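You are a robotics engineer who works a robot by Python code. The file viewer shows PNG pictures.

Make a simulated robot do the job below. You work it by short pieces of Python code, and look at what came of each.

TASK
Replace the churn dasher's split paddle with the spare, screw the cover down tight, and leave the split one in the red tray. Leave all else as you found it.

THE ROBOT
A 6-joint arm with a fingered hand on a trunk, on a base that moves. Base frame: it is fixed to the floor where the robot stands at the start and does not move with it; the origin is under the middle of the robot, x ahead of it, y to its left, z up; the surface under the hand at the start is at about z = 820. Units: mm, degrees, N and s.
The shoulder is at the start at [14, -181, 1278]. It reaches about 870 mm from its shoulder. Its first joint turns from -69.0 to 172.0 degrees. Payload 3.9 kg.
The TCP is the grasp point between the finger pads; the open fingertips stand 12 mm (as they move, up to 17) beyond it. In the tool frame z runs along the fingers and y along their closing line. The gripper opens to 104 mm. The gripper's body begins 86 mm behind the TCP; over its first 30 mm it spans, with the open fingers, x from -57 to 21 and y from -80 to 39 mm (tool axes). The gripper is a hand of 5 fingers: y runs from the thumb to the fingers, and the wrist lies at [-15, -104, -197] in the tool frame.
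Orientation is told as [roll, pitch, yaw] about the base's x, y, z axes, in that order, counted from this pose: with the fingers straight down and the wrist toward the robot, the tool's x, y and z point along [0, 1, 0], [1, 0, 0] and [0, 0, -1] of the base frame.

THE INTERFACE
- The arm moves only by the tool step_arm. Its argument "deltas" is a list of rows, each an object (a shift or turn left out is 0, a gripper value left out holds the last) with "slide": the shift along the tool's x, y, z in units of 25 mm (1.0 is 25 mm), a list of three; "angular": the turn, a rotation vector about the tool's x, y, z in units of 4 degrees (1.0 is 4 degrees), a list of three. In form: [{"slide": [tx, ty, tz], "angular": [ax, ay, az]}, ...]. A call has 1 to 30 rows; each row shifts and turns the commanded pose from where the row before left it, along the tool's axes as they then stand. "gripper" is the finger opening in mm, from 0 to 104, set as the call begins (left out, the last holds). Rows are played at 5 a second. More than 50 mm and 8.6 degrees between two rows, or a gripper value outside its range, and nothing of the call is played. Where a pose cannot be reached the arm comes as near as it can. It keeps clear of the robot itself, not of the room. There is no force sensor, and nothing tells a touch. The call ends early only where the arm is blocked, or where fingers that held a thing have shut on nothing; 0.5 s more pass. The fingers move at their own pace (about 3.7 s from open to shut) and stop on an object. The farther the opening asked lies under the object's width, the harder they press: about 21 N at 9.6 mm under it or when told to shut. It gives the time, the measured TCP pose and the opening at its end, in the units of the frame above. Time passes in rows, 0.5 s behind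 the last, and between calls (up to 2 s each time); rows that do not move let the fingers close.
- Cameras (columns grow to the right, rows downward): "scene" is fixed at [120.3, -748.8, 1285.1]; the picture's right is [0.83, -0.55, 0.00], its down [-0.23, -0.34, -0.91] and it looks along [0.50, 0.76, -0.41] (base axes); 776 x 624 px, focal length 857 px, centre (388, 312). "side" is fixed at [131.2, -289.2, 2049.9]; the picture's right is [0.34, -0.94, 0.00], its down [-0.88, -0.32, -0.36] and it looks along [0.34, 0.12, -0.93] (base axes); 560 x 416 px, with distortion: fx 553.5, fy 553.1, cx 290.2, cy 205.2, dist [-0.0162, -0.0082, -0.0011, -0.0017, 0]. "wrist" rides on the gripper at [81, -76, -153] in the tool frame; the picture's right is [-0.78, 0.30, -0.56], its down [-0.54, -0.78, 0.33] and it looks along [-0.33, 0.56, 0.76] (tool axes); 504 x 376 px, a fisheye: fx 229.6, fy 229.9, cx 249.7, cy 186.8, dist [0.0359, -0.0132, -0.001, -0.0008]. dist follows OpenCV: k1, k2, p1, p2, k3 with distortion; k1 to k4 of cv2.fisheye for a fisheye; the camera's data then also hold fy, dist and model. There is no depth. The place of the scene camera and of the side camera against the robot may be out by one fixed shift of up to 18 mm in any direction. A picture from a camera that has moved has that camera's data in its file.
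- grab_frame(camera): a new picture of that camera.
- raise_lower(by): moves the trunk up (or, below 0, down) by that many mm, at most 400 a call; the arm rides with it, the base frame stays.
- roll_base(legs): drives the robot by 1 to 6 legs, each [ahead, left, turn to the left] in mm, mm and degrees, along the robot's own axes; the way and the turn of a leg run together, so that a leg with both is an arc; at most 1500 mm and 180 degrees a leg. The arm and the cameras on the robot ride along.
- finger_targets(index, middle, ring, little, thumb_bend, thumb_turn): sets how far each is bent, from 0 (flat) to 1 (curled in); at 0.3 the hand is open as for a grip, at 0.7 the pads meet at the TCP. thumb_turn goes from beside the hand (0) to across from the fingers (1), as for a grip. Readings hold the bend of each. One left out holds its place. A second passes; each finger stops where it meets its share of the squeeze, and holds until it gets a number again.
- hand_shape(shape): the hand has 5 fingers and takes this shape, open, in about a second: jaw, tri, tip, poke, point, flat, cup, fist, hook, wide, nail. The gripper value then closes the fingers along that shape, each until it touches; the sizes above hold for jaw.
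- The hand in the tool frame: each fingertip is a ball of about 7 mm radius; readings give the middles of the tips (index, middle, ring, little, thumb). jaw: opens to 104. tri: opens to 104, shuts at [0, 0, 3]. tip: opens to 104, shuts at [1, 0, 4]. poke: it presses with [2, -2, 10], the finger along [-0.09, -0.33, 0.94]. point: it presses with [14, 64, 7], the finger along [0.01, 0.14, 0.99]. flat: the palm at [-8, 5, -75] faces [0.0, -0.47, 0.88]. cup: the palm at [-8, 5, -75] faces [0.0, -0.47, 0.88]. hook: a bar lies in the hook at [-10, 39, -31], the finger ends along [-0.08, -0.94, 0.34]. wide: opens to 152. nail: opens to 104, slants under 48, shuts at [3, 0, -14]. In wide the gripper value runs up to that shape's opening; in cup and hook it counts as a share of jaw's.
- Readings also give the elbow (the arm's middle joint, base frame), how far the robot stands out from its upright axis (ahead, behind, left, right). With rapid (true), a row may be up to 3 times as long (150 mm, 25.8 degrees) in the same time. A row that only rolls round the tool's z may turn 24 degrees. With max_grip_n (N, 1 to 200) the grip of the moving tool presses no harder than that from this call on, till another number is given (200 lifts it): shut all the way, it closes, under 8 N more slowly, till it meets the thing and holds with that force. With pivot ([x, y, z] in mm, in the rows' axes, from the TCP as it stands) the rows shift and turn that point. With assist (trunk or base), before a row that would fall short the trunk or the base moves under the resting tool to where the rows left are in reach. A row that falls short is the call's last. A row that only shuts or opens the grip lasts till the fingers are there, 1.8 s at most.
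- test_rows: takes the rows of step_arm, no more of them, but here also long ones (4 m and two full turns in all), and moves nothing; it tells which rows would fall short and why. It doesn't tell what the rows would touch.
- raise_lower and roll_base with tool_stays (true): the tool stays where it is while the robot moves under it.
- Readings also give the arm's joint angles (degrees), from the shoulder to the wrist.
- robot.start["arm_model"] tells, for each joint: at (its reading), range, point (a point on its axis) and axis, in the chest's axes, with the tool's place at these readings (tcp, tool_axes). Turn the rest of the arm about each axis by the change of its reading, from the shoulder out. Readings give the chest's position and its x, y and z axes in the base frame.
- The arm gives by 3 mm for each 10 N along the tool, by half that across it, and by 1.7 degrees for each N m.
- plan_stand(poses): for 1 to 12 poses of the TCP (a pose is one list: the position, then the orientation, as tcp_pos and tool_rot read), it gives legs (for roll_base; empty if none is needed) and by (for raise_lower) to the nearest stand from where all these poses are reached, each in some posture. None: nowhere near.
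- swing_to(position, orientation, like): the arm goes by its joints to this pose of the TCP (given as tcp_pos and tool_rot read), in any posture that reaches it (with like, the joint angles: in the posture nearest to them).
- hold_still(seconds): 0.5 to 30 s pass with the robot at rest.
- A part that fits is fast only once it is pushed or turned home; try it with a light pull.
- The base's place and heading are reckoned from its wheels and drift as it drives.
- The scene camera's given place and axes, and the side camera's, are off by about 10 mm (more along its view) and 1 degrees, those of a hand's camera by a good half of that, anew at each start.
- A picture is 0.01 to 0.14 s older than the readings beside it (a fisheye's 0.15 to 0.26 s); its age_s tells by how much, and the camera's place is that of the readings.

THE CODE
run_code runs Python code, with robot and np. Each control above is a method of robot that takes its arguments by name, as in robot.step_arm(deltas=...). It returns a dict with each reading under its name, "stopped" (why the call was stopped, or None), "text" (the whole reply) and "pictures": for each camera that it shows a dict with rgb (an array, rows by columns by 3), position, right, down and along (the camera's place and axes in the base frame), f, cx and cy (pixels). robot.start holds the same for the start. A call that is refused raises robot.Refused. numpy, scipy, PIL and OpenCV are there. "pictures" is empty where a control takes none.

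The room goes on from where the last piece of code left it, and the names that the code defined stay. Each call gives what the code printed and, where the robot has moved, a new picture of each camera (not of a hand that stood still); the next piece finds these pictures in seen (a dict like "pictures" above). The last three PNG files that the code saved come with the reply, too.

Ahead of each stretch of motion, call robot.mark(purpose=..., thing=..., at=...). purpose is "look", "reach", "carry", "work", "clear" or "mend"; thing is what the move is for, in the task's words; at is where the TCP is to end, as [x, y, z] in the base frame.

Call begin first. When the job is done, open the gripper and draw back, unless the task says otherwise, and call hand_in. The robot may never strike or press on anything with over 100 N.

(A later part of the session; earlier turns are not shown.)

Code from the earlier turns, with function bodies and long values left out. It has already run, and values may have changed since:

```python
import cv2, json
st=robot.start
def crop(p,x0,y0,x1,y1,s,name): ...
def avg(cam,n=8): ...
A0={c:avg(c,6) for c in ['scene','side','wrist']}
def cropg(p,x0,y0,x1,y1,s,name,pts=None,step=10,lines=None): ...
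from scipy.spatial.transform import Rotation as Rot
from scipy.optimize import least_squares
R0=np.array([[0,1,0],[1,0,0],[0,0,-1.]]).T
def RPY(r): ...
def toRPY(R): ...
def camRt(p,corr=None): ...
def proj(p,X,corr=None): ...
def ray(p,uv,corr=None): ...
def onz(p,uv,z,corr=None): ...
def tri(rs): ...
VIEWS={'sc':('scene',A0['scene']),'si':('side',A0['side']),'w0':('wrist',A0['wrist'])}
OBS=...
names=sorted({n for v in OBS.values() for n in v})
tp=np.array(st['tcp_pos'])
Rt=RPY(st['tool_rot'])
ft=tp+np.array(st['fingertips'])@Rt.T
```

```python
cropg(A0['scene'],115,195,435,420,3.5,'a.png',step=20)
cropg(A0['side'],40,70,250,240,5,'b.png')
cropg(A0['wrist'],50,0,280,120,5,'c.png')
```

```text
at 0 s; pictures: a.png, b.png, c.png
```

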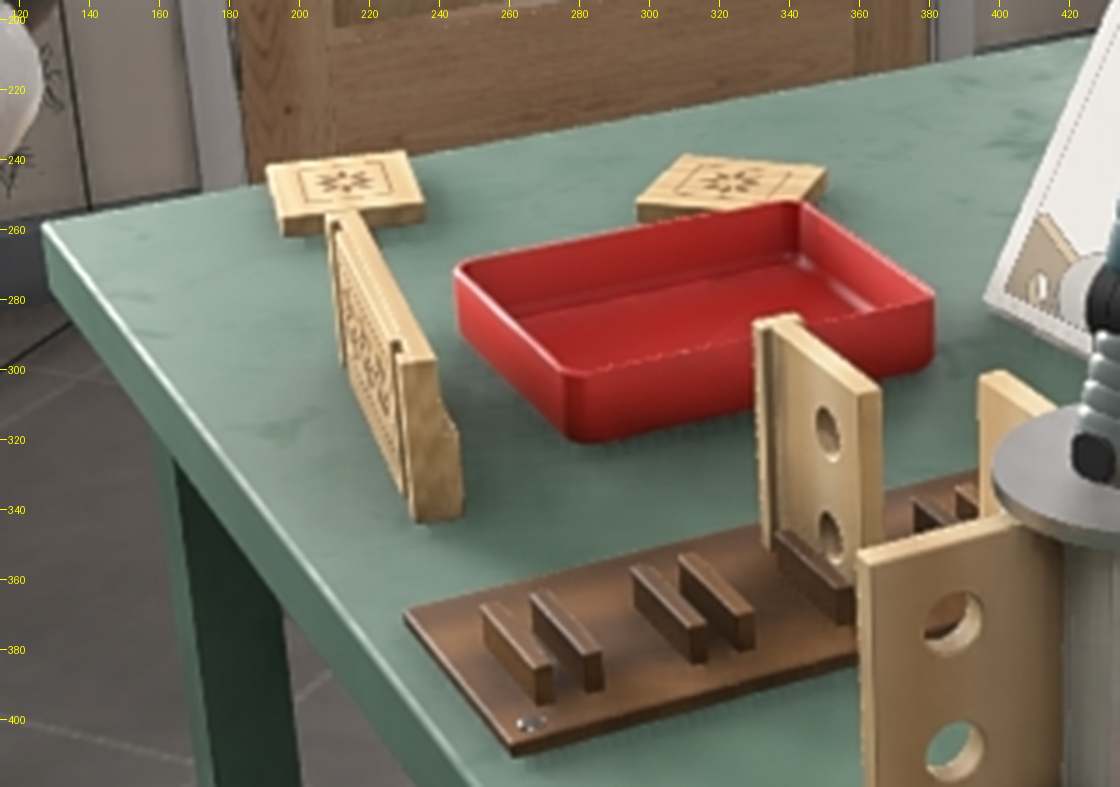

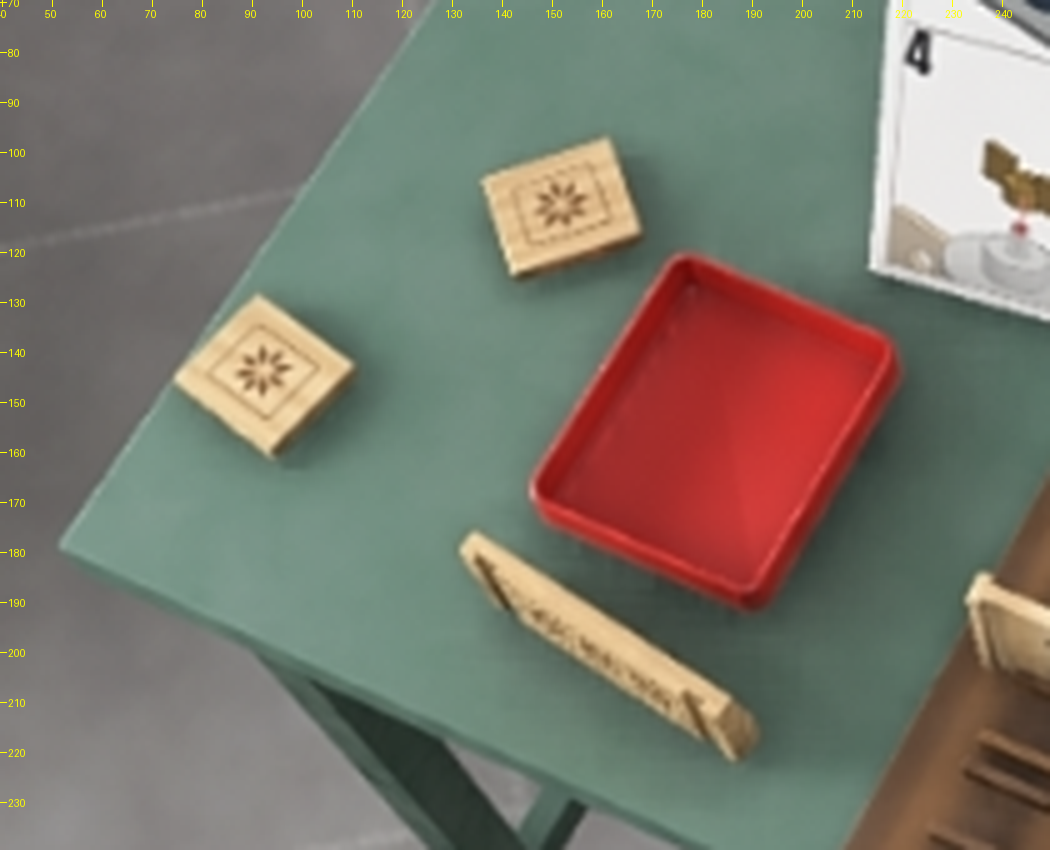

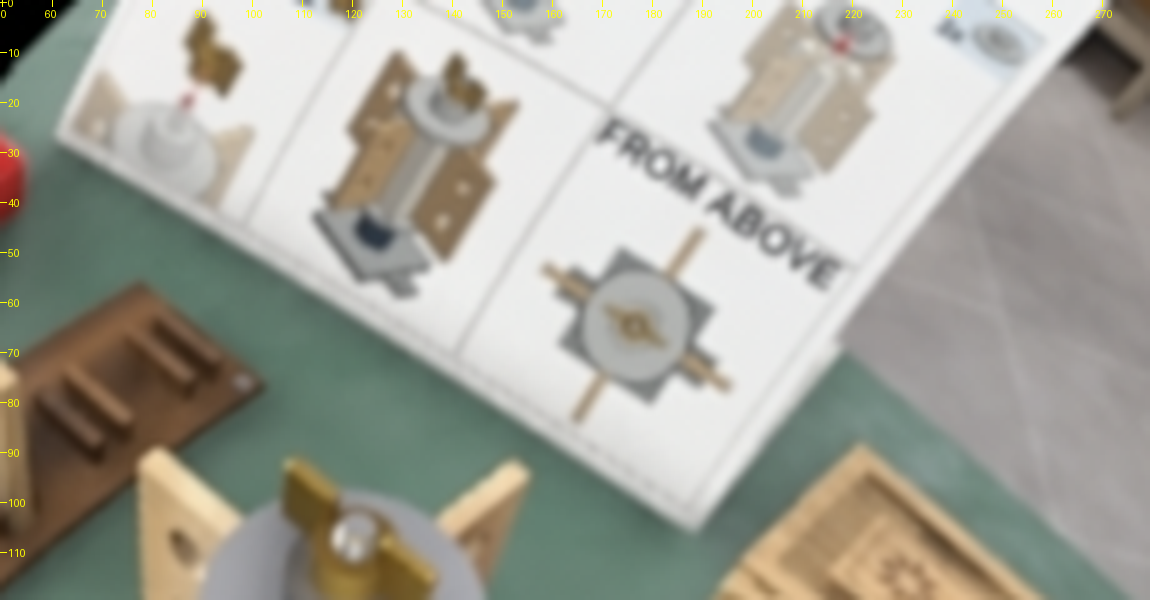

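```python
def C(x0,y0,s,**k): return {n:(x0+v[0]/s-.5,y0+v[1]/s-.5) for n,v in k.items()}
OBS['sc'].update(C(450,365,3.5,f1=(683,423),f2=(986,695),f3=(53,600),star1=(1067,203),m1=(1028,52),e1=(576,285),e2=(1073,571)))
OBS['sc'].update(C(115,195,3.5,tc=(43,224),s3=(344,181),s4=(733,183),cl=(985,298)))
OBS['sc'].update(C(400,190,4,ab=(844,535)))
OBS['si'].update(C(340,120,5,f1=(322,519),star1=(403,226),star2=(494,262),m1=(322,75),m2=(662,214),e1=(195,402),e2=(503,493),ab=(59,98),cr=(182,250)))
OBS['si'].update(C(40,70,5,tc=(59,545),s3=(264,371),s4=(561,204),cl=(870,267)))
OBS['w0'].update(C(140,80,5,f1=(328,420),f2=(507,596),f3=(38,735),f4=(272,928),star1=(459,181),star2=(529,248),m1=(412,42),m2=(662,263),e1=(219,269),e2=(497,456),cr=(245,132)))
OBS['w0'].update(C(50,0,5,ab=(635,326),cl=(55,135)))
KNOWN={'sc':[(ft[i],uv) for i,uv in enumerate([(573.3,274.2),(593.3,283.8),(614.5,285.5),(633.3,264.8),(435.5,320)])],
       'w0':[(ft[i],uv) for i,uv in enumerate([(259.6,166.5),(274,176.3),(288.3,182.8),(313.6,186.5),(224.5,291.5)])]}
SAMEZ=[['pn','ps','pf','pl'],['b1','b2'],['rc1','rc2','rc3','rc4'],['rs1','rs2'],['so','sr'],['wl','wr'],['f1','f2','f3','f4'],['e1','e2','tc'],['s3','s4'],['cl','cr'],['m1','m2'],['star1','star2']]
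CAMS=['scene','side','wrist']
def BA(wk=1.5,verbose=True):
    global CORR,PT
    names=sorted({n for v in OBS.values() for n in v})
    X0=[]
    for n in names:
        rs=[ray(VIEWS[v][1],OBS[v][n]) for v in OBS if n in OBS[v]]
        X0.append(tri(rs)[0] if len(rs)>1 else rs[0][0]+rs[0][1]*(850-rs[0][0][2])/rs[0][1][2])
    def res(x):
        co={c:x[6*i:6*i+6] for i,c in enumerate(CAMS)}; X=dict(zip(names,x[18:].reshape(-1,3))); r=[]
        for v in OBS:
            c,p=VIEWS[v]; ns=list(OBS[v])
            r.append(((proj(p,np.array([X[n] for n in ns]),co[c])-np.array([OBS[v][n] for n in ns]))/0.5).ravel())
        for v in KNOWN:
            c,p=VIEWS[v]
            r.append(((proj(p,np.array([k[0] for k in KNOWN[v]]),co[c])-np.array([k[1] for k in KNOWN[v]]))/wk).ravel())
        for g in SAMEZ:
            z=np.array([X[n][2] for n in g if n in X]); r.append((z-z.mean())/0.4)
        r.append(co['scene']/[14,14,18,1,1,1]);r.append(co['side']/[14,14,18,1,1,1]);r.append(co['wrist']/[5,5,7,.6,.6,.6])
        return np.concatenate(r)
    s=least_squares(res,np.concatenate([np.zeros(18),np.ravel(X0)]),loss='soft_l1',f_scale=2)
    CORR={c:s.x[6*i:6*i+6] for i,c in enumerate(CAMS)}; PT=dict(zip(names,s.x[18:].reshape(-1,3)))
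    sd=np.sqrt(np.diag(np.linalg.pinv(s.jac.T@s.jac)))
    print('rms',np.sqrt(np.mean(s.fun**2)));
    for i,c in enumerate(CAMS): print(c,CORR[c],sd[6*i:6*i+6])
    if verbose:
        for i,n in enumerate(names): print(n,PT[n],sd[18+3*i:21+3*i],[ (v,float(np.round(np.linalg.norm(proj(VIEWS[v][1],PT[n],CORR[VIEWS[v][0]])[0]-OBS[v][n]),1))) for v in OBS if n in OBS[v]])
    for v in KNOWN:
        c,p=VIEWS[v]; print(v,(proj(p,np.array([k[0] for k in KNOWN[v]]),CORR[c])-np.array([k[1] for k in KNOWN[v]])).ravel())
BA()
```

```text
rms 0.41578192729807595
scene [-2.4  13.23 -4.03 -0.28  0.19  0.7 ] [3.   1.96 3.73 0.19 0.32 0.2 ]
side [-3.12  1.42 13.2   0.47 -0.39  0.05] [5.92 7.07 7.61 0.35 0.31 0.34]
wrist [ 0.68  7.58 -2.35  0.07  0.13  0.24] [0.94 1.3  1.56 0.28 0.21 0.3 ]
ab [ 772.06 -199.5   880.06] [3.05 2.86 2.34] [('sc', 0.1), ('si', 0.1), ('w0', 0.1)]
b1 [ 481.55 -262.06  826.16] [1.53 1.65 2.08] [('sc', 0.4), ('si', 0.4), ('w0', 0.4)]
b2 [ 488.63 -183.96  826.19] [1.95 2.29 2.1 ] [('sc', 0.2), ('si', 0.4)]
cl [729.32 143.73 825.27] [4.4  5.51 2.96] [('sc', 0.2), ('si', 0.0), ('w0', 0.3)]
cr [ 742.45 -276.34  825.24] [3.  2.4 3. ] [('si', 0.2), ('w0', 0.2)]
e1 [ 671.25 -304.76  819.87] [2.28 1.92 2.38] [('sc', 0.1), ('si', 0.2), ('w0', 0.3)]
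e2 [ 675.16 -454.01  819.91] [2.26 1.47 2.37] [('sc', 0.1), ('si', 0.2), ('w0', 0.1)]
f1 [ 628.3  -376.27  834.94] [1.88 1.43 2.09] [('sc', 0.1), ('si', 0.2), ('w0', 0.1)]
f2 [ 605.55 -478.11  834.8 ] [1.83 1.21 2.09] [('sc', 0.1), ('w0', 0.3)]
f3 [ 460.86 -340.36  834.92] [1.22 1.34 2.07] [('sc', 0.5), ('w0', 1.3)]
f4 [ 438.98 -440.29  834.89] [1.42 1.38 2.11] [('w0', 0.0)]
m1 [ 851.17 -313.86  838.46] [3.57 2.73 2.73] [('sc', 0.1), ('si', 0.2), ('w0', 0.4)]
m2 [ 833.02 -489.11  838.5 ] [3.49 2.43 2.78] [('si', 0.1), ('w0', 0.2)]
pf [ 602.82 -234.5   949.  ] [1.75 1.85 1.28] [('sc', 0.3), ('si', 0.2), ('w0', 0.4)]
pl [ 531.26 -147.86  949.07] [1.88 2.28 1.28] [('sc', 0.2), ('si', 0.3), ('w0', 0.1)]
pn [ 445.22 -219.91  949.03] [1.41 1.65 1.23] [('sc', 0.2), ('si', 0.4), ('w0', 0.1)]
ps [ 516.29 -305.91  948.91] [1.12 1.17 1.23] [('sc', 0.4), ('si', 0.3), ('w0', 0.4)]
psb [ 513.15 -305.22  870.06] [1.34 1.34 1.8 ] [('sc', 0.0), ('si', 0.2), ('w0', 0.1)]
rc1 [423.94 -57.7  825.37] [2.49 3.09 2.16] [('sc', 0.2), ('si', 0.2), ('w0', 0.5)]
rc2 [432.75  36.32 825.35] [3.05 3.92 2.17] [('sc', 0.1), ('si', 0.2)]
rc3 [680.77  13.   825.38] [3.58 4.12 2.2 ] [('si', 0.2), ('w0', 0.2)]
rc4 [671.66 -80.51 825.39] [3.11 3.35 2.2 ] [('si', 0.1), ('w0', 0.1)]
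rs1 [433.53 -50.76 827.04] [2.53 3.19 2.22] [('sc', 0.1), ('si', 0.1), ('w0', 0.4)]
rs2 [664.59 -72.18 827.01] [3.12 3.4  2.28] [('si', 0.1), ('w0', 0.1)]
s3 [571.94 400.82 830.88] [5.31 7.61 2.96] [('sc', 0.2), ('si', 0.1)]
s4 [707.81 302.69 830.77] [5.19 6.85 2.97] [('sc', 0.2), ('si', 0.1)]
so [549.4  -57.1  905.66] [2.47 3.13 1.8 ] [('sc', 0.2), ('si', 0.4), ('w0', 0.4)]
sr [555.62   7.97 905.68] [2.84 3.67 1.81] [('sc', 0.2), ('si', 0.2), ('w0', 0.2)]
star1 [ 784.56 -372.75  839.83] [3.01 2.18 2.52] [('sc', 0.1), ('si', 0.4), ('w0', 0.2)]
star2 [ 778.76 -419.02  839.74] [3.08 2.16 2.58] [('si', 0.4), ('w0', 0.6)]
stud [ 523.23 -227.35  987.34] [2.42 1.9  3.32] [('si', 0.2), ('w0', 0.1)]
tc [457.18 456.43 819.83] [5.52 8.05 2.41] [('sc', 0.1), ('si', 0.1)]
ts [ 519.05 -278.37  825.59] [1.6  1.65 2.18] [('sc', 0.4), ('si', 0.9), ('w0', 0.3)]
wl [ 523.16 -204.87  995.18] [2.19 2.04 2.62] [('si', 0.4), ('w0', 0.2)]
wr [ 519.01 -252.72  995.23] [2.05 1.57 2.64] [('si', 0.2), ('w0', 0.2)]
sc [-0.17 -0.42 -0.39 -0.98 -0.56  0.12  0.71  0.39 -0.45  0.99]
w0 [ 1.47 -0.18 -0.2  -0.45  0.62  1.11 -1.03  0.67  0.18 -0.92]
at 0 s; pictures: none, as the robot has not moved
```

```python
AM=st['arm_model']
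def FK(q,S=None,full=False):
    S=S or st
    p=np.array(AM['tcp'],float);R=np.array(AM['tool_axes']).T
    T=np.eye(4);pts=[]
    for i in range(7):
        a=np.array(AM['axis'][i]);o=np.array(AM['point'][i])
        pts.append(T[:3,:3]@o+T[:3,3])
        if np.linalg.norm(a)<.5: continue
        M=Rot.from_rotvec(a/np.linalg.norm(a)*np.radians(q[i]-AM['at'][i])).as_matrix()
        Ti=np.eye(4);Ti[:3,:3]=M;Ti[:3,3]=o-M@o;T=T@Ti
    Cc=np.array(S['chest axes']).T;c=np.array(S['chest position'])
    out=(c+Cc@(T[:3,:3]@p+T[:3,3]),Cc@T[:3,:3]@R)
    return out+(np.array([c+Cc@x for x in pts]),) if full else out
RG=np.array(AM['range']);idx=[0,1,3,4,5,6]
def IK(p,R,q0,S=None):
    def f(x):
        q=np.zeros(7);q[idx]=x;a,B=FK(q,S)
        return np.concatenate([a-p,200*Rot.from_matrix(B.T@R).as_rotvec()])
    s=least_squares(f,np.clip(np.array(q0)[idx],RG[idx,0]+.01,RG[idx,1]-.01),bounds=(RG[idx,0],RG[idx,1]))
    q=np.zeros(7);q[idx]=s.x;return q,np.linalg.norm(s.fun)
print(FK(st['joint angles']))
AX=np.array([523.9,-227.0])
for sg in(1,-1):
    q=st['joint angles']
    for y in range(0,260,15):
        q,e=IK(np.array([*AX,988]),RPY([0,0,sg*y]),q); print(sg*y,q,round(e,1),FK(q,full=True)[2][3])
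        if e>5:break
def circ(c,r,z,n=60): 
    a=np.linspace(0,2*np.pi,n); return np.stack([c[0]+r*np.cos(a),c[1]+r*np.sin(a),np.full(n,z)],1)
def Rz(a): return Rot.from_euler('z',a,degrees=True).as_matrix()
def box(c,yaw,lo,hi):
    V=np.array([[x,y,z] for x in(lo[0],hi[0]) for y in(lo[1],hi[1]) for z in(lo[2],hi[2])],float)@Rz(yaw).T+np.array([c[0],c[1],0])
    return [V[[i,j]] for i in range(8) for j in range(i+1,8) if bin(i^j).count('1')==1]
def ov(p,cam,L,x0,y0,x1,y1,s,name,pts=None,step=10):
    return cropg(p,x0,y0,x1,y1,s,name,lines=[proj(p,l,CORR[cam]) for l in L],pts=None if pts is None else proj(p,pts,CORR[cam]),step=step)
L=[circ(AX,39.5,955),circ(AX,39.5,950),circ(AX,17,955),circ(AX,17,969)]+box(AX,-5.4,(-3,-25,977),(3,25,995))+box(AX,-5.4,(-24,-24,870),(24,24,950))+box(AX,-5.4,(-4,-80,870),(4,80,949))
ov(A0['scene'],'scene',L,350,270,530,470,5,'a.png');ov(A0['wrist'],'wrist',L,65,80,175,200,8,'b.png');ov(A0['side'],'side',L,280,180,390,280,9,'c.png')
```

```text
(array([ 445.87, -391.65, 1069.17]), array([[-0.,  1., -0.],
       [ 1.,  0., -0.],
       [-0., -0., -1.]]))
0 [ 26.35  -0.36   0.   109.46  -0.35 -97.85  -0.11] 0.0 [ 183.64 -179.78  992.67]
15 [ 26.73   5.78   0.   109.86  14.83 -99.05  -8.62] 0.0 [ 184.8  -215.17  995.31]
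30 [  28.08   11.28    0.    108.08   29.23 -100.11  -17.8 ] 0.0 [ 189.32 -246.6  1003.62]
45 [  30.63   15.12    0.    104.14   41.43 -102.18  -28.61] 0.0 [ 198.88 -268.18 1016.06]
60 [  34.32   16.86    0.     98.33   50.44 -106.22  -40.89] 0.0 [ 213.88 -277.82 1030.75]
75 [  38.83   16.7     0.     91.11   55.75 -112.18  -54.06] 0.0 [ 232.97 -276.93 1046.99]
90 [  41.21   17.17    0.     85.6    60.46 -115.    -66.9 ] 14.6 [ 241.86 -279.57 1056.84]
0 [ 26.35  -0.36   0.   109.46  -0.35 -97.85  -0.11] 0.0 [ 183.64 -179.78  992.67]
-15 [ 26.69  -6.02   0.   107.11 -14.97 -96.33   9.28] 0.0 [ 184.54 -147.16  995.3 ]
-30 [ 27.66 -10.45   0.   103.12 -28.03 -95.47  20.54] 0.0 [ 187.71 -121.81 1001.52]
-45 [ 29.37 -13.36   0.    97.81 -38.83 -96.43  33.57] 0.0 [ 194.26 -105.37 1009.84]
-60 [ 31.92 -14.8    0.    91.45 -46.8  -99.79  47.66] 0.0 [ 204.99  -97.31 1019.81]
-75 [  35.29  -15.04    0.     84.26  -51.53 -105.25   62.15] 0.0 [ 219.69  -95.95 1031.76]
-90 [  39.35  -14.43    0.     76.46  -52.85 -112.05   76.92] 0.0 [ 237.24  -99.38 1046.18]
-105 [  41.46  -14.29    0.     70.34  -53.51 -115.     91.58] 16.0 [ 245.78 -100.16 1054.37]
at 0 s; pictures: a.png, b.png, c.png
```

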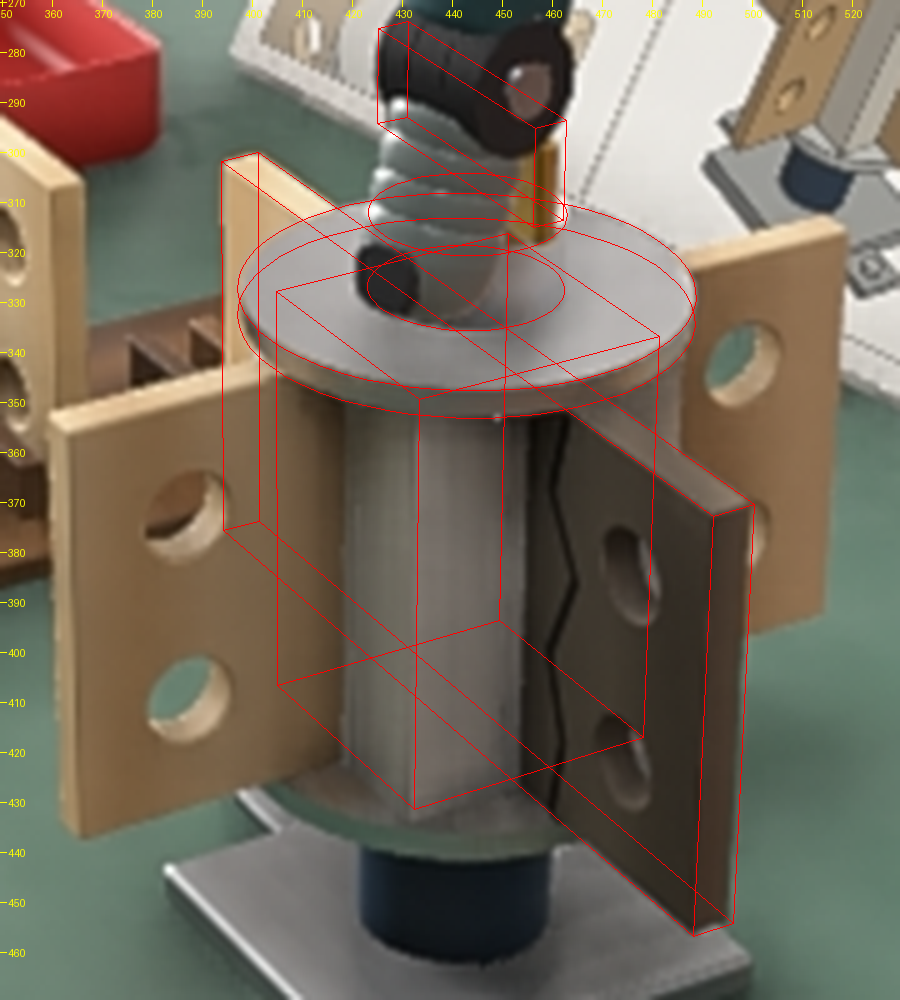

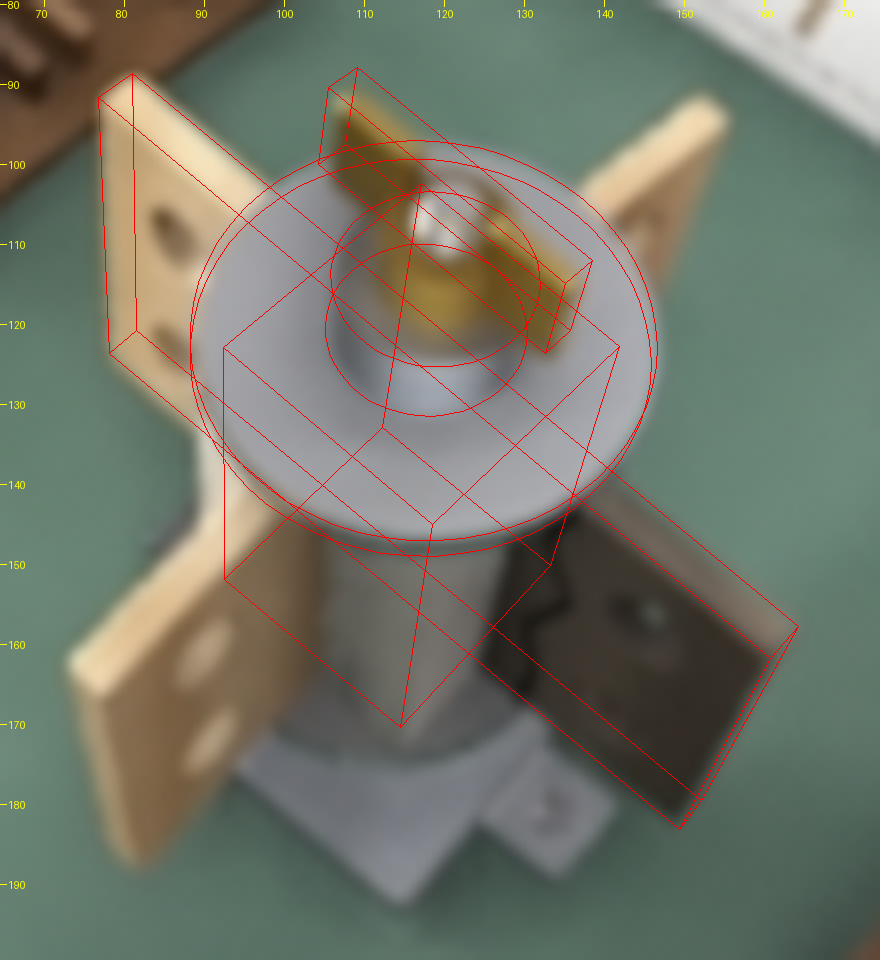

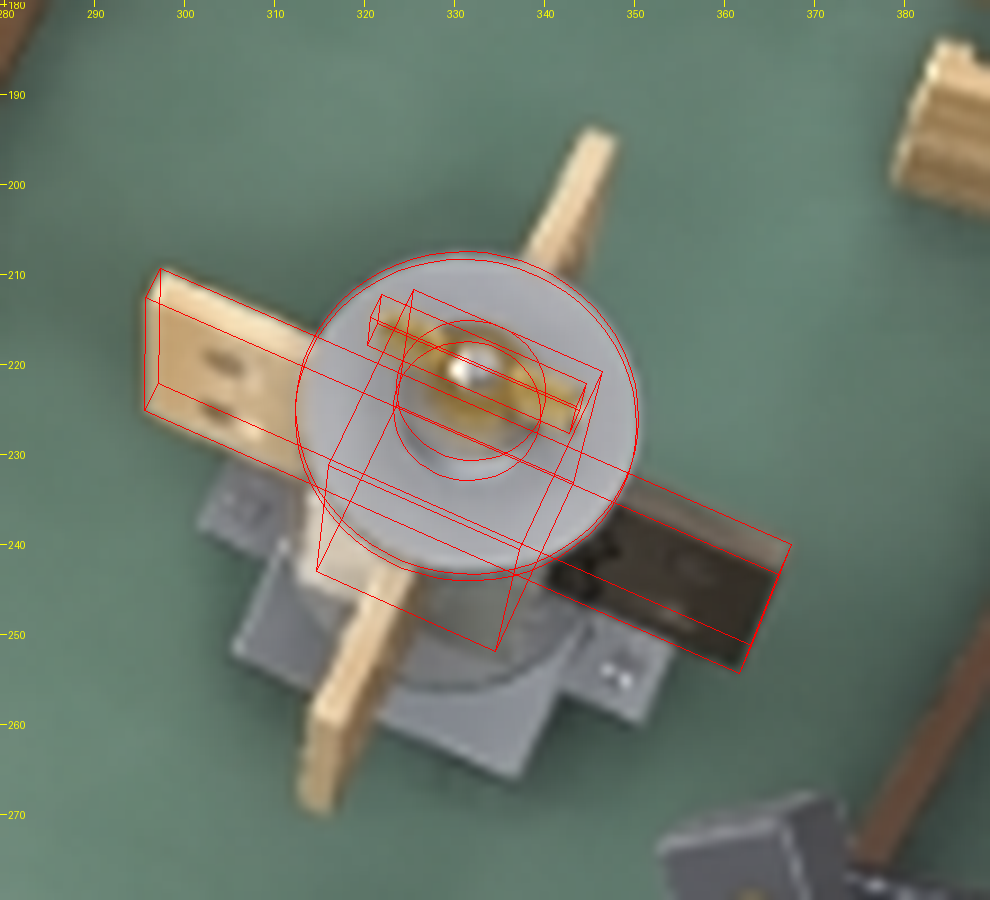

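```python
S=st
def pose(s=None):
    s=s or S; return np.array(s['tcp_pos'],float),RPY(s['tool_rot'])
def rows_from(p0,Ra,poses):
    rows=[];p=np.array(p0,float);R=Ra
    for q,B in poses:
        rows.append({'slide':(R.T@(np.array(q)-p)/25).tolist(),'angular':(np.degrees(Rot.from_matrix(R.T@B).as_rotvec())/4).tolist()}); p=np.array(q,float);R=B
    return rows
p0,Ra=pose()
for ys in ([0,30,60,70,80,85,90,100],[0,-30,-45,-60,-70,-80,-90,-95,-100]):
    r=robot.test_rows(deltas=rows_from(p0,Ra,[([*AX,988],RPY([0,0,y])) for y in ys])); print(ys,r['text'])
for dx,dy,dz in [(0,0,0),(0,0,70),(50,0,70),(-50,0,70),(0,80,70),(0,-80,70)]:
    S2=dict(st);S2['chest position']=np.array(st['chest position'])+[dx,dy,dz];o=[]
    for sg in(1,-1):
        q=st['joint angles']
        for y in range(0,260,5):
            q,e=IK(np.array([*AX,988]),RPY([0,0,sg*y]),q,S2)
            if e>1:break
        o.append(sg*(y-5))
    print(dx,dy,dz,o)
print(robot.plan_stand(poses=[[*AX,990,0,0,y] for y in(-95,-60,-30,0,45,85)]+[[550,-35,895,0,0,-5],[610,160,900,0,0,20],[518,-283,1040,0,0,-5]]))
```

```text
[0, 30, 60, 70, 80, 85, 90, 100] would fall short: row 7, 8 (row 7: joint 5 at its end (1 is at the shoulder); short by 3.0 mm and 7.0 degrees; the last pose is in reach with the trunk moved by 50.0 mm; with assist the robot looks for a place from which the rows are in reach)
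fingertips at the last pose, as now bent (base frame): [[509.0, -168.0, 986.0], [525.0, -164.0, 985.0], [542.0, -161.0, 989.0], [557.0, -161.0, 1008.0], [535.0, -282.0, 987.0]]
[0, -30, -45, -60, -70, -80, -90, -95, -100] would fall short: row 3, 4, 5, 6, 7, 8, 9 (row 3: the arm would meet the robot's body; short by 0.0 mm and 8.0 degrees; the last pose is in reach with the trunk moved by 50.0 mm; with assist the robot looks for a place from which the rows are in reach)
fingertips at the last pose, as now bent (base frame): [[521.0, -282.0, 986.0], [504.0, -280.0, 985.0], [487.0, -277.0, 989.0], [472.0, -273.0, 1008.0], [535.0, -166.0, 987.0]]
0 0 0 [80, -95]
0 0 70 [95, -110]
50 0 70 [90, -105]
-50 0 70 [110, -130]
0 80 70 [95, -115]
0 -80 70 [95, -30]
{'stopped': None, 'text': 'legs: None\nby: None', 'legs': None, 'by': None, 'pictures': {}}
at 0 s; pictures: scene, wrist, side
```

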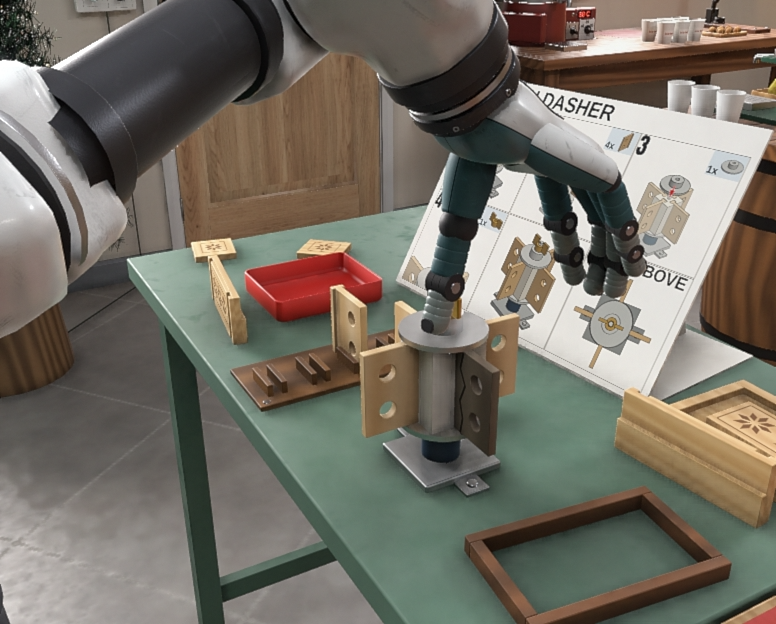

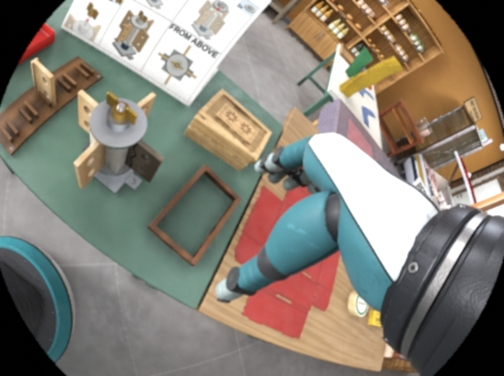

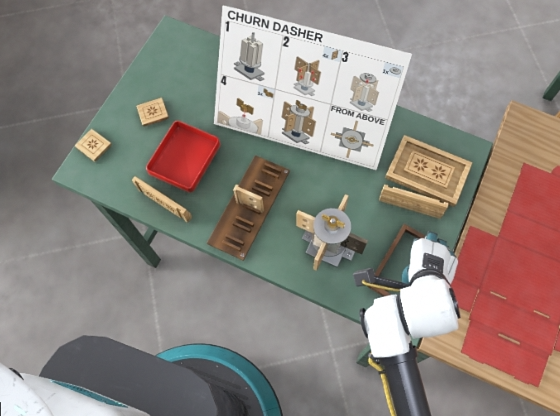

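```python
tr=[tri([ray(A0['scene'],a,CORR['scene']),ray(A0['side'],b,CORR['side'])])[0] for a,b in [((245.5,270.5),(145.8,167.5)),((277,301),(190.5,188)),((381,278.5),(218.5,138.5)),((342.5,252),(175.8,120.5))]]
print(np.array(tr),np.mean(tr,0))
def test(seq,sh=(0,0,0)):
    p0,Ra=pose()
    return robot.test_rows(deltas=rows_from(p0,Ra,[(np.array(p,float)-sh,RPY(r) if np.ndim(r)==1 else (RPY([0,0,r]) if np.ndim(r)==0 else r)) for p,r in seq]))['text'].split('\nfingertips')[0]
for sh in [(0,0,70),(0,60,70),(0,120,70),(-40,120,70),(0,180,70),(0,120,40)]:
    print(sh)
    print('  +',test([([*AX,988],y) for y in(0,30,60,85,95)]+[([*AX,1020],85)],sh)[:150])
    print('  -',test([([*AX,988],y) for y in(0,-30,-45,-60,-75,-95,-105)]+[([*AX,1020],-95)],sh)[:150])
    print('  spare',test([([518,-283,1035],-5),([552,-35,1000],-5),([552,-35,890],-5)],sh)[:150])
    print('  cover',test([([*AX,1020],0),([460,-125,1020],20),([460,-125,835],20),([460,-125,835],0)],sh)[:150])
    print('  nut',test([([*AX,1020],0),([530,-410,840],0)],sh)[:150])
    print('  tray',test([([*AX,1020],0),([610,160,1000],30),([610,160,885],30)],sh)[:150])
```

```text
[[550.95 240.   849.14]
 [536.01 117.34 852.69]
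 [680.47 106.35 851.4 ]
 [693.48 225.58 848.63]] [615.23 172.31 850.46]
(0, 0, 70)
  + every row is in reach
  - would fall short: row 3, 4, 5, 6, 7, 8 (row 3: the arm would meet the robot's body; short by 0.0 mm and 15.0 degrees; another posture of the arm reach
  spare would fall short: row 2, 3 (row 2: the arm would meet the robot's body; short by 152.0 mm and 0.0 degrees; no clear posture reaches the last pose from
  cover would fall short: row 2, 3, 4 (row 2: the arm would meet the robot's body; short by 58.0 mm and 10.0 degrees; no clear posture reaches the last pose f
  nut every row is in reach
  tray would fall short: row 2, 3 (row 2: the arm would meet the robot's body; short by 331.0 mm and 25.0 degrees; no clear posture reaches the last pose fro
(0, 60, 70)
  + every row is in reach
  - every row is in reach
  spare would fall short: row 2, 3 (row 2: the arm would meet the robot's body; short by 88.0 mm and 0.0 degrees; no clear posture reaches the last pose from 
  cover would fall short: row 4 (row 4: the arm would meet the robot's body; short by 0.0 mm and 16.0 degrees; the last pose is in reach with the trunk moved 
  nut every row is in reach
  tray would fall short: row 2, 3 (row 2: the arm would meet the robot's body; short by 249.0 mm and 19.0 degrees; no clear posture reaches the last pose fro
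(0, 120, 70)
  + every row is in reach
  - every row is in reach
  spare would fall short: row 2, 3 (row 2: the arm would meet the robot's body; short by 24.0 mm and 0.0 degrees; no clear posture reaches the last pose from 
  cover every row is in reach
  nut every row is in reach
  tray would fall short: row 2, 3 (row 2: the arm would meet the robot's body; short by 163.0 mm and 12.0 degrees; no clear posture reaches the last pose fro
(-40, 120, 70)
  + would fall short: row 5 (row 5: the arm is stretched; short by 1.0 mm and 5.0 degrees; another posture of the arm reaches the last pose; with assist t
  - every row is in reach
  spare every row is in reach
  cover every row is in reach
  nut would fall short: row 2 (row 2: the arm is stretched; short by 13.0 mm and 0.0 degrees; the last pose is in reach with the trunk moved by -100.0 mm; w
  tray would fall short: row 2, 3 (row 2: the arm would meet the robot's body; short by 116.0 mm and 9.0 degrees; no clear posture reaches the last pose from
(0, 180, 70)
  + every row is in reach
  - every row is in reach
  spare every row is in reach
  cover every row is in reach
  nut would fall short: row 2 (row 2: the arm is stretched; short by 23.0 mm and 0.0 degrees; the last pose is in reach with the trunk moved by -150.0 mm; w
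  tray would fall short: row 2, 3 (row 2: the arm would meet the robot's body; short by 73.0 mm and 6.0 degrees; another posture of the arm reaches the last 
(0, 120, 40)
  + would fall short: row 5, 6 (row 5: joint 5 at its end (1 is at the shoulder); short by 1.0 mm and 4.0 degrees; another posture of the arm reaches the 
  - every row is in reach
  spare would fall short: row 2, 3 (row 2: the arm would meet the robot's body; short by 21.0 mm and 0.0 degrees; no clear posture reaches the last pose from 
  cover every row is in reach
  nut every row is in reach
  tray would fall short: row 2, 3 (row 2: the arm would meet the robot's body; short by 160.0 mm and 12.0 degrees; no clear posture reaches the last pose fro
at 0 s; pictures: scene, wrist, side
```

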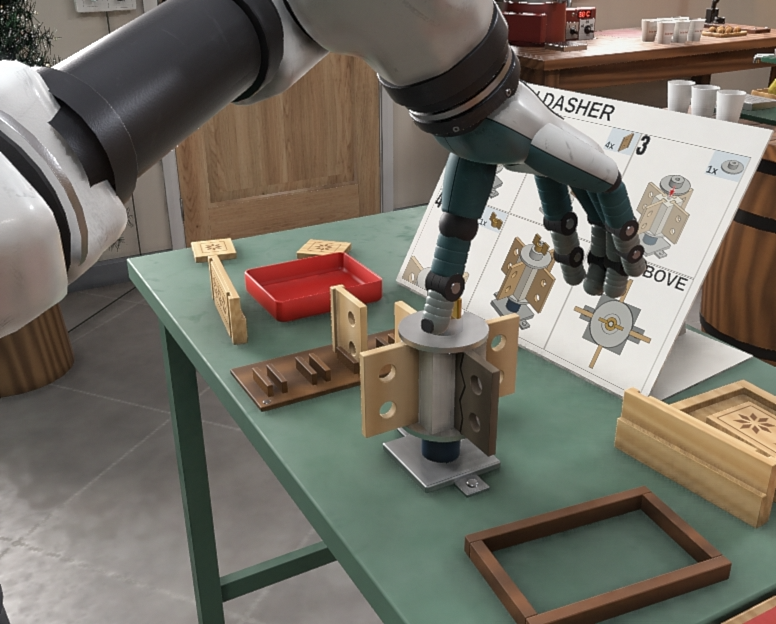

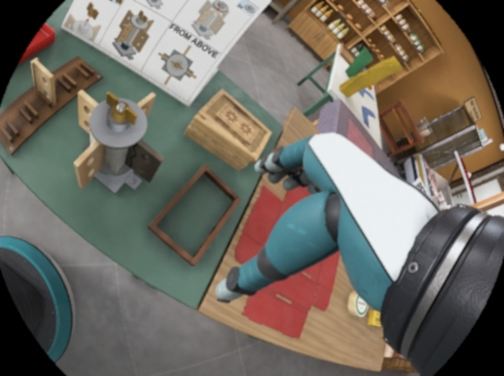

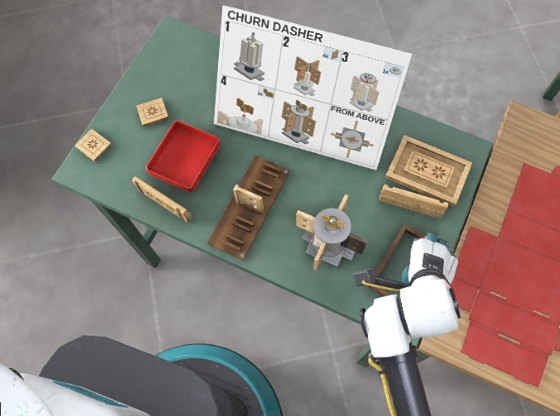

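```python
def RT(yaw,tilt=0): return RPY([0,-tilt,yaw])
print(RT(0,35)[:,2])
def stand(dx,dy,h,dz):
    S2=dict(st);S2['chest position']=Rz(h)@np.array(st['chest position'])+[dx,dy,dz];S2['chest axes']=(Rz(h)@np.array(st['chest axes']).T).T;return S2
KEY=[('n-100',[*AX,988],RT(-100)),('n-60',[*AX,988],RT(-60)),('n90',[*AX,988],RT(90)),('pad',[518,-283,1035],RT(-5)),('spH',[552,-35,1000],RT(-5)),('sp',[552,-35,890],RT(-5)),
     ('cov',[460,-125,835],RT(10)),('nut',[490,-398,840],RT(-5)),('tray',[600,172,880],RT(20,35)),('trayH',[590,100,1000],RT(20,20))]
import itertools,time
out=[];t0=time.time()
for sx,sy,h in itertools.product([0,40,80],[-130,-80,-30,20],[15,30,45]):
    sh=Rz(h)@np.array([14,-181,0]);dx,dy=sx-sh[0],sy-sh[1]
    S2=stand(dx,dy,h,70);Q=[];E=[]
    for n,p,R in KEY:
        q,e=IK(np.array(p),R,[26,10,0,90,0,-90,0],S2);Q.append(q);E.append(e)
    Q=np.array(Q);E=np.array(E)
    print((sx,sy,h),np.round([dx,dy]),'bad',[KEY[i][0] for i in np.where(E>1)[0]],'J2min %.0f %s'%(Q[:,1].min(),KEY[Q[:,1].argmin()][0]),'elb %.0f %s'%(Q[:,3].min(),KEY[Q[:,3].argmin()][0]),'J6 %.0f'%Q[:,5].min())
print(time.time()-t0)
```

```text
[ 0.57  0.   -0.82]
(0, -130, 15) [-60.  41.] bad [] J2min -15 trayH elb 48 tray J6 -113
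(0, -130, 30) [-103.   20.] bad ['n-100', 'pad'] J2min 3 trayH elb 41 tray J6 -115
(0, -130, 45) [-138.  -12.] bad ['n-100', 'pad'] J2min 16 tray elb 40 tray J6 -115
(0, -80, 15) [-60.  91.] bad ['tray'] J2min -12 tray elb 52 tray J6 -111
(0, -80, 30) [-103.   70.] bad ['n-100', 'pad'] J2min 9 tray elb 48 tray J6 -115
(0, -80, 45) [-138.   38.] bad ['n-100', 'n-60', 'pad'] J2min 20 tray elb 47 tray J6 -115
(0, -30, 15) [-60. 141.] bad [] J2min -8 tray elb 41 n90 J6 -109
(0, -30, 30) [-103.  120.] bad ['pad'] J2min 13 tray elb 43 n90 J6 -113
(0, -30, 45) [-138.   88.] bad ['n-60', 'pad'] J2min 25 tray elb 38 pad J6 -109
(0, 20, 15) [-60. 191.] bad ['n90', 'nut'] J2min -3 tray elb 21 n90 J6 -105
(0, 20, 30) [-103.  170.] bad ['n90', 'pad', 'nut'] J2min 12 tray elb 22 nut J6 -108
(0, 20, 45) [-138.  138.] bad ['n-60', 'n90', 'pad', 'spH', 'nut'] J2min 31 tray elb 19 nut J6 -97
(40, -130, 15) [-20.  41.] bad ['n-100'] J2min -19 trayH elb 53 tray J6 -115
(40, -130, 30) [-63.  20.] bad ['n-100', 'pad'] J2min -0 tray elb 52 tray J6 -115
(40, -130, 45) [-98. -12.] bad ['n-100', 'n-60', 'n90', 'pad', 'nut'] J2min 12 tray elb 52 tray J6 -115
(40, -80, 15) [-20.  91.] bad ['n-100', 'pad'] J2min -15 tray elb 66 tray J6 -115
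(40, -80, 30) [-63.  70.] bad ['n-100', 'pad'] J2min 3 tray elb 59 tray J6 -115
(40, -80, 45) [-98.  38.] bad ['n-60', 'n90', 'pad', 'nut'] J2min 16 tray elb 55 n90 J6 -113
(40, -30, 15) [-20. 141.] bad ['pad'] J2min -11 tray elb 64 n90 J6 -115
(40, -30, 30) [-63. 120.] bad ['n-100', 'pad'] J2min 6 tray elb 64 n90 J6 -115
(40, -30, 45) [-98.  88.] bad ['n-100', 'n-60', 'n90', 'pad', 'spH', 'nut'] J2min 21 tray elb 36 pad J6 -95
(40, 20, 15) [-20. 191.] bad ['pad'] J2min -4 tray elb 48 n90 J6 -112
(40, 20, 30) [-63. 170.] bad ['n-60', 'pad'] J2min 11 tray elb 49 n90 J6 -113
(40, 20, 45) [-98. 138.] bad ['n-100', 'n-60', 'pad', 'spH', 'cov'] J2min 28 tray elb 29 pad J6 -91
(80, -130, 15) [20. 41.] bad ['n-100', 'pad', 'trayH'] J2min -23 trayH elb 61 tray J6 -115
(80, -130, 30) [-23.  20.] bad ['n-100', 'pad'] J2min -4 tray elb 62 tray J6 -115
(80, -130, 45) [-58. -12.] bad ['n-100', 'n-60', 'n90', 'pad', 'nut'] J2min 8 tray elb 62 tray J6 -115
(80, -80, 15) [20. 91.] bad ['n-100', 'pad'] J2min -19 tray elb 77 tray J6 -115
(80, -80, 30) [-23.  70.] bad ['n-100', 'pad', 'nut'] J2min -1 tray elb 69 tray J6 -115
(80, -80, 45) [-58.  38.] bad ['n-100', 'n-60', 'n90', 'pad', 'nut'] J2min 13 tray elb 56 n90 J6 -101
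(80, -30, 15) [ 20. 141.] bad ['n-100', 'pad'] J2min -13 tray elb 76 nut J6 -115
(80, -30, 30) [-23. 120.] bad ['n-100', 'n-60', 'pad', 'nut'] J2min 3 tray elb 64 nut J6 -115
(80, -30, 45) [-58.  88.] bad ['n-100', 'n-60', 'n90', 'pad', 'spH', 'nut'] J2min 19 tray elb 34 pad J6 -99
(80, 20, 15) [ 20. 191.] bad ['n-100', 'pad'] J2min -6 tray elb 63 nut J6 -115
(80, 20, 30) [-23. 170.] bad ['n-60', 'pad'] J2min 9 tray elb 52 pad J6 -110
(80, 20, 45) [-58. 138.] bad ['n-100', 'n-60', 'n90', 'pad', 'spH', 'cov', 'nut'] J2min 26 tray elb 25 pad J6 -95
9.488757848739624
at 0 s; pictures: none, as the robot has not moved
```

```python
def test2(seq,dx,dy,h,dz):
    p0,Ra=pose()
    return robot.test_rows(deltas=rows_from(p0,Ra,[(Rz(-h)@(np.array(p,float)-[dx,dy,dz]),Rz(-h)@R) for p,R in seq]))['text'].split('\nfingertips')[0][:130]
for sx,sy,h in [(10,-30,12),(10,-30,18),(10,-45,20),(20,-10,15),(20,-10,8),(10,-30,24)]:
    sh=Rz(h)@np.array([14,-181,0]);dx,dy=sx-sh[0],sy-sh[1];a=(dx,dy,h,72)
    print(np.array(a));S2=stand(*a)
    print('  ',[(n,np.round(IK(np.array(p),R,[26,10,0,90,0,-90,0],S2)[0][[1,3,5]]).astype(int).tolist()) for n,p,R in KEY])
    print('  +',test2([([*AX,988],RT(y)) for y in(0,30,60,85,95)]+[([*AX,1020],RT(85))],*a))
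    print('  -',test2([([*AX,988],RT(y)) for y in(0,-30,-45,-60,-75,-95,-105)]+[([*AX,1020],RT(-95))],*a))
    print('  spare',test2([([518,-283,935],RT(-5)),([518,-283,1035],RT(-5)),([552,-35,1000],RT(-5)),([552,-35,890],RT(-5))],*a))
    print('  cover',test2([([*AX,1020],RT(0)),([460,-125,1020],RT(0)),([460,-125,835],RT(0))],*a))
    print('  nut',test2([([*AX,1020],RT(0)),([490,-398,1000],RT(-30)),([490,-398,840],RT(-30)),([490,-398,840],RT(0))],*a))
    print('  tray',test2([([*AX,1020],RT(0)),([590,100,1000],RT(30,20)),([600,172,880],RT(30,40))],*a))
```

```text
[-41.33 144.13  12.    72.  ]
   [('n-100', [18, 68, -109]), ('n-60', [25, 89, -95]), ('n90', [40, 48, -106]), ('pad', [65, 100, -60]), ('spH', [7, 98, -85]), ('sp', [6, 85, -66]), ('cov', [24, 96, -55]), ('nut', [48, 57, -40]), ('tray', [-11, 69, -14]), ('trayH', [-5, 96, -59])]
  + every row is in reach
  - every row is in reach
  spare every row is in reach
  cover every row is in reach
  nut every row is in reach
  tray every row is in reach
[-59.25 137.81  18.    72.  ]
   [('n-100', [25, 69, -111]), ('n-60', [33, 91, -96]), ('n90', [47, 49, -104]), ('pad', [84, 98, -44]), ('spH', [16, 99, -85]), ('sp', [13, 85, -66]), ('cov', [31, 96, -51]), ('nut', [53, 58, -34]), ('tray', [-6, 66, -11]), ('trayH', [2, 96, -58])]
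  + would fall short: row 1 (row 1: the arm can't take that pose from this posture; short by 162.0 mm and 15.0 degrees; another postur
  - would fall short: row 1 (row 1: the arm can't take that pose from this posture; short by 162.0 mm and 15.0 degrees; another postur
  spare would fall short: row 1, 2, 3 (row 1: the arm can't take that pose from this posture; short by 261.0 mm and 22.0 degrees; another 
  cover would fall short: row 1, 2 (row 1: the arm can't take that pose from this posture; short by 159.0 mm and 17.0 degrees; another pos
  nut would fall short: row 1, 2, 3, 4 (row 1: the arm can't take that pose from this posture; short by 159.0 mm and 17.0 degrees; anoth
  tray would fall short: row 1 (row 1: the arm can't take that pose from this posture; short by 159.0 mm and 17.0 degrees; another postur
[-65.06 120.3   20.    72.  ]
   [('n-100', [26, 70, -113]), ('n-60', [34, 91, -97]), ('n90', [49, 54, -102]), ('pad', [84, 99, -46]), ('spH', [16, 99, -85]), ('sp', [13, 85, -66]), ('cov', [30, 97, -51]), ('nut', [55, 62, -32]), ('tray', [-5, 61, -8]), ('trayH', [2, 95, -58])]
  + would fall short: row 1 (row 1: the arm can't take that pose from this posture; short by 182.0 mm and 18.0 degrees; another postur
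  - would fall short: row 1, 8 (row 1: the arm can't take that pose from this posture; short by 182.0 mm and 18.0 degrees; another pos
  spare would fall short: row 1, 2, 3 (row 1: the arm can't take that pose from this posture; short by 263.0 mm and 24.0 degrees; another 
  cover would fall short: row 1, 2 (row 1: the arm can't take that pose from this posture; short by 155.0 mm and 18.0 degrees; another pos
  nut would fall short: row 1, 2, 3, 4 (row 1: the arm can't take that pose from this posture; short by 155.0 mm and 18.0 degrees; anoth
  tray would fall short: row 1 (row 1: the arm can't take that pose from this posture; short by 155.0 mm and 18.0 degrees; another postur
[-40.37 161.21  15.    72.  ]
   [('n-100', [25, 71, -111]), ('n-60', [33, 92, -95]), ('n90', [46, 47, -106]), ('pad', [84, 98, -42]), ('spH', [15, 102, -85]), ('sp', [12, 88, -66]), ('cov', [32, 97, -50]), ('nut', [52, 54, -37]), ('tray', [-7, 73, -15]), ('trayH', [2, 99, -60])]
  + would fall short: row 1 (row 1: the arm can't take that pose from this posture; short by 146.0 mm and 12.0 degrees; another postur
  - would fall short: row 1 (row 1: the arm can't take that pose from this posture; short by 146.0 mm and 12.0 degrees; another postur
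  spare would fall short: row 1, 2, 3 (row 1: the arm can't take that pose from this posture; short by 256.0 mm and 19.0 degrees; another 
  cover would fall short: row 1 (row 1: the arm can't take that pose from this posture; short by 139.0 mm and 12.0 degrees; another postur
  nut would fall short: row 1, 2, 3 (row 1: the arm can't take that pose from this posture; short by 139.0 mm and 12.0 degrees; another 
  tray would fall short: row 1 (row 1: the arm can't take that pose from this posture; short by 139.0 mm and 12.0 degrees; another postur
[-19.05 167.29   8.    72.  ]
   [('n-100', [17, 69, -108]), ('n-60', [23, 90, -93]), ('n90', [38, 46, -108]), ('pad', [60, 99, -64]), ('spH', [5, 101, -86]), ('sp', [4, 87, -67]), ('cov', [24, 97, -55]), ('nut', [46, 53, -42]), ('tray', [-13, 75, -19]), ('trayH', [-8, 99, -62])]
  + every row is in reach
  - every row is in reach
  spare every row is in reach
  cover every row is in reach
  nut every row is in reach
  tray every row is in reach
[-76.41 129.66  24.    72.  ]
   [('n-100', [32, 71, -113]), ('n-60', [43, 93, -96]), ('n90', [54, 50, -100]), ('pad', [85, 91, -47]), ('spH', [25, 100, -84]), ('sp', [20, 86, -66]), ('cov', [37, 96, -46]), ('nut', [59, 58, -28]), ('tray', [0, 61, -7]), ('trayH', [10, 96, -57])]
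  + would fall short: row 1, 2, 3, 4, 5, 6 (row 1: the arm can't take that pose from this posture; short by 222.0 mm and 23.0 degrees;
  - would fall short: row 1, 2, 3 (row 1: the arm can't take that pose from this posture; short by 222.0 mm and 23.0 degrees; another 
  spare would fall short: row 1, 2, 3 (row 1: the arm can't take that pose from this posture; short by 301.0 mm and 29.0 degrees; another 
  cover would fall short: row 1, 2, 3 (row 1: the arm can't take that pose from this posture; short by 207.0 mm and 23.0 degrees; another 
  nut would fall short: row 1, 2, 3, 4 (row 1: the arm can't take that pose from this posture; short by 207.0 mm and 23.0 degrees; anoth
  tray would fall short: row 1, 2 (row 1: the arm can't take that pose from this posture; short by 207.0 mm and 23.0 degrees; another pos
at 0 s; pictures: scene, wrist, side
```

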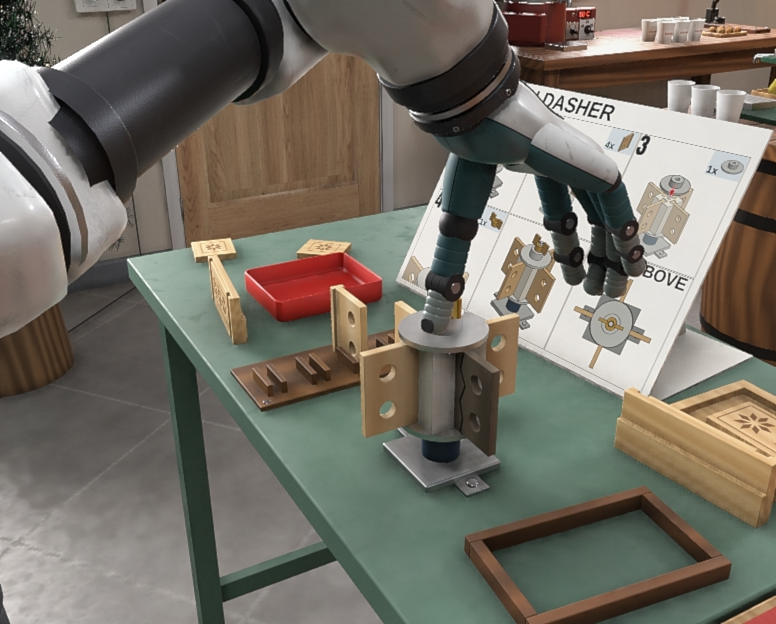

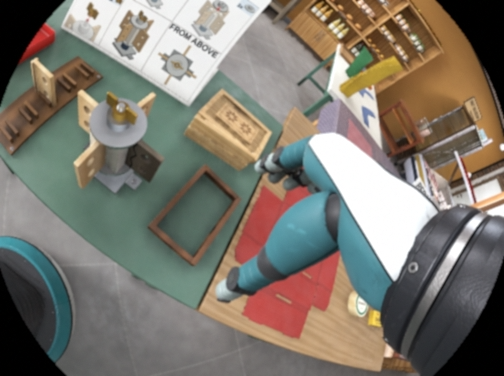

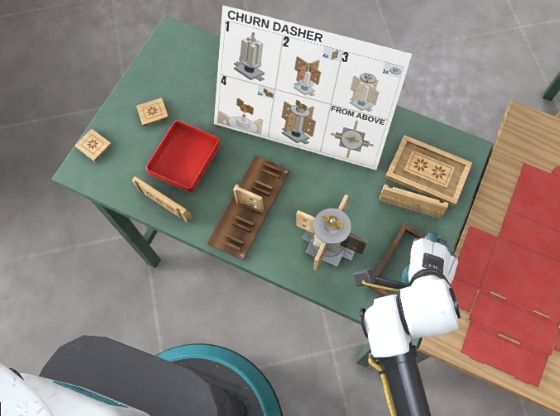

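```python
def show(s):
    print({k:s.get(k) for k in ['stopped','t','tcp_pos','tool_rot','finger_gap','bend','joint angles']}); print('tips',s.get('fingertips'))
def snap(n=5): return {c:avg(c,n) for c in CAMS}
robot.mark(purpose='reach',thing='wing nut of the cover',at=[475,-172,1138])
S=robot.raise_lower(by=72); print(S['text'])
S1=S;A1=snap()
S=robot.roll_base(legs=[[-12,157,7.5]]); print(S['text'])
S2_=S;A2=snap()
cropg(A2['scene'],390,265,500,360,9,'a.png')
```

```text
t: 1.5
tcp_pos: [445.3, -394.9, 1136.8]
tool_rot: [0.1, -0.1, 0.1]
finger_gap: 103.8
shape: jaw
bend: [0.3, 0.3, 0.3, 0.3, 0.3, 0.97]
fingertips: [[6.4, 58.5, 3.0], [-10.6, 59.1, 3.8], [-27.9, 59.0, -0.2], [-43.1, 57.0, -19.2], [0.0, -59.6, 2.4]]
joint angles: [7.6, 66.6, 0.0, 123.7, 55.0, -77.5, 31.4]
elbow: [57.3, -487.0, 1227.6]
trunk travel left (down, up): [-453.0, 4.0]
robot x, y, heading: [-1.7, 1.3, 0.3]
stands out: [522.0, 284.0, 284.0, 568.0]
chest position: [-29.7, -4.6, 1349.6]
chest axes: [[1.0, 0.0, -0.0004], [0.0, 1.0, 0.0038], [0.0004, -0.0038, 1.0]]
t: 3.7
tcp_pos: [472.9, -171.6, 1137.1]
tool_rot: [0.1, 0.0, 7.7]
finger_gap: 103.8
shape: jaw
bend: [0.3, 0.3, 0.3, 0.3, 0.3, 0.97]
fingertips: [[6.4, 58.5, 3.0], [-10.6, 59.1, 3.8], [-27.9, 59.0, -0.2], [-43.1, 57.0, -19.2], [0.0, -59.6, 2.4]]
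joint angles: [7.7, 66.8, 0.0, 123.7, 55.1, -77.5, 31.5]
elbow: [99.9, -314.9, 1227.9]
trunk travel left (down, up): [-454.0, 3.0]
robot x, y, heading: [-18.8, 162.3, 7.8]
stands out: [522.0, 292.0, 286.0, 568.0]
chest position: [-50.1, 151.2, 1349.0]
chest axes: [[0.991, 0.1335, -0.0004], [-0.1335, 0.991, 0.0036], [0.0008, -0.0035, 1.0]]
at 4 s; pictures: scene, wrist, side, a.png
```

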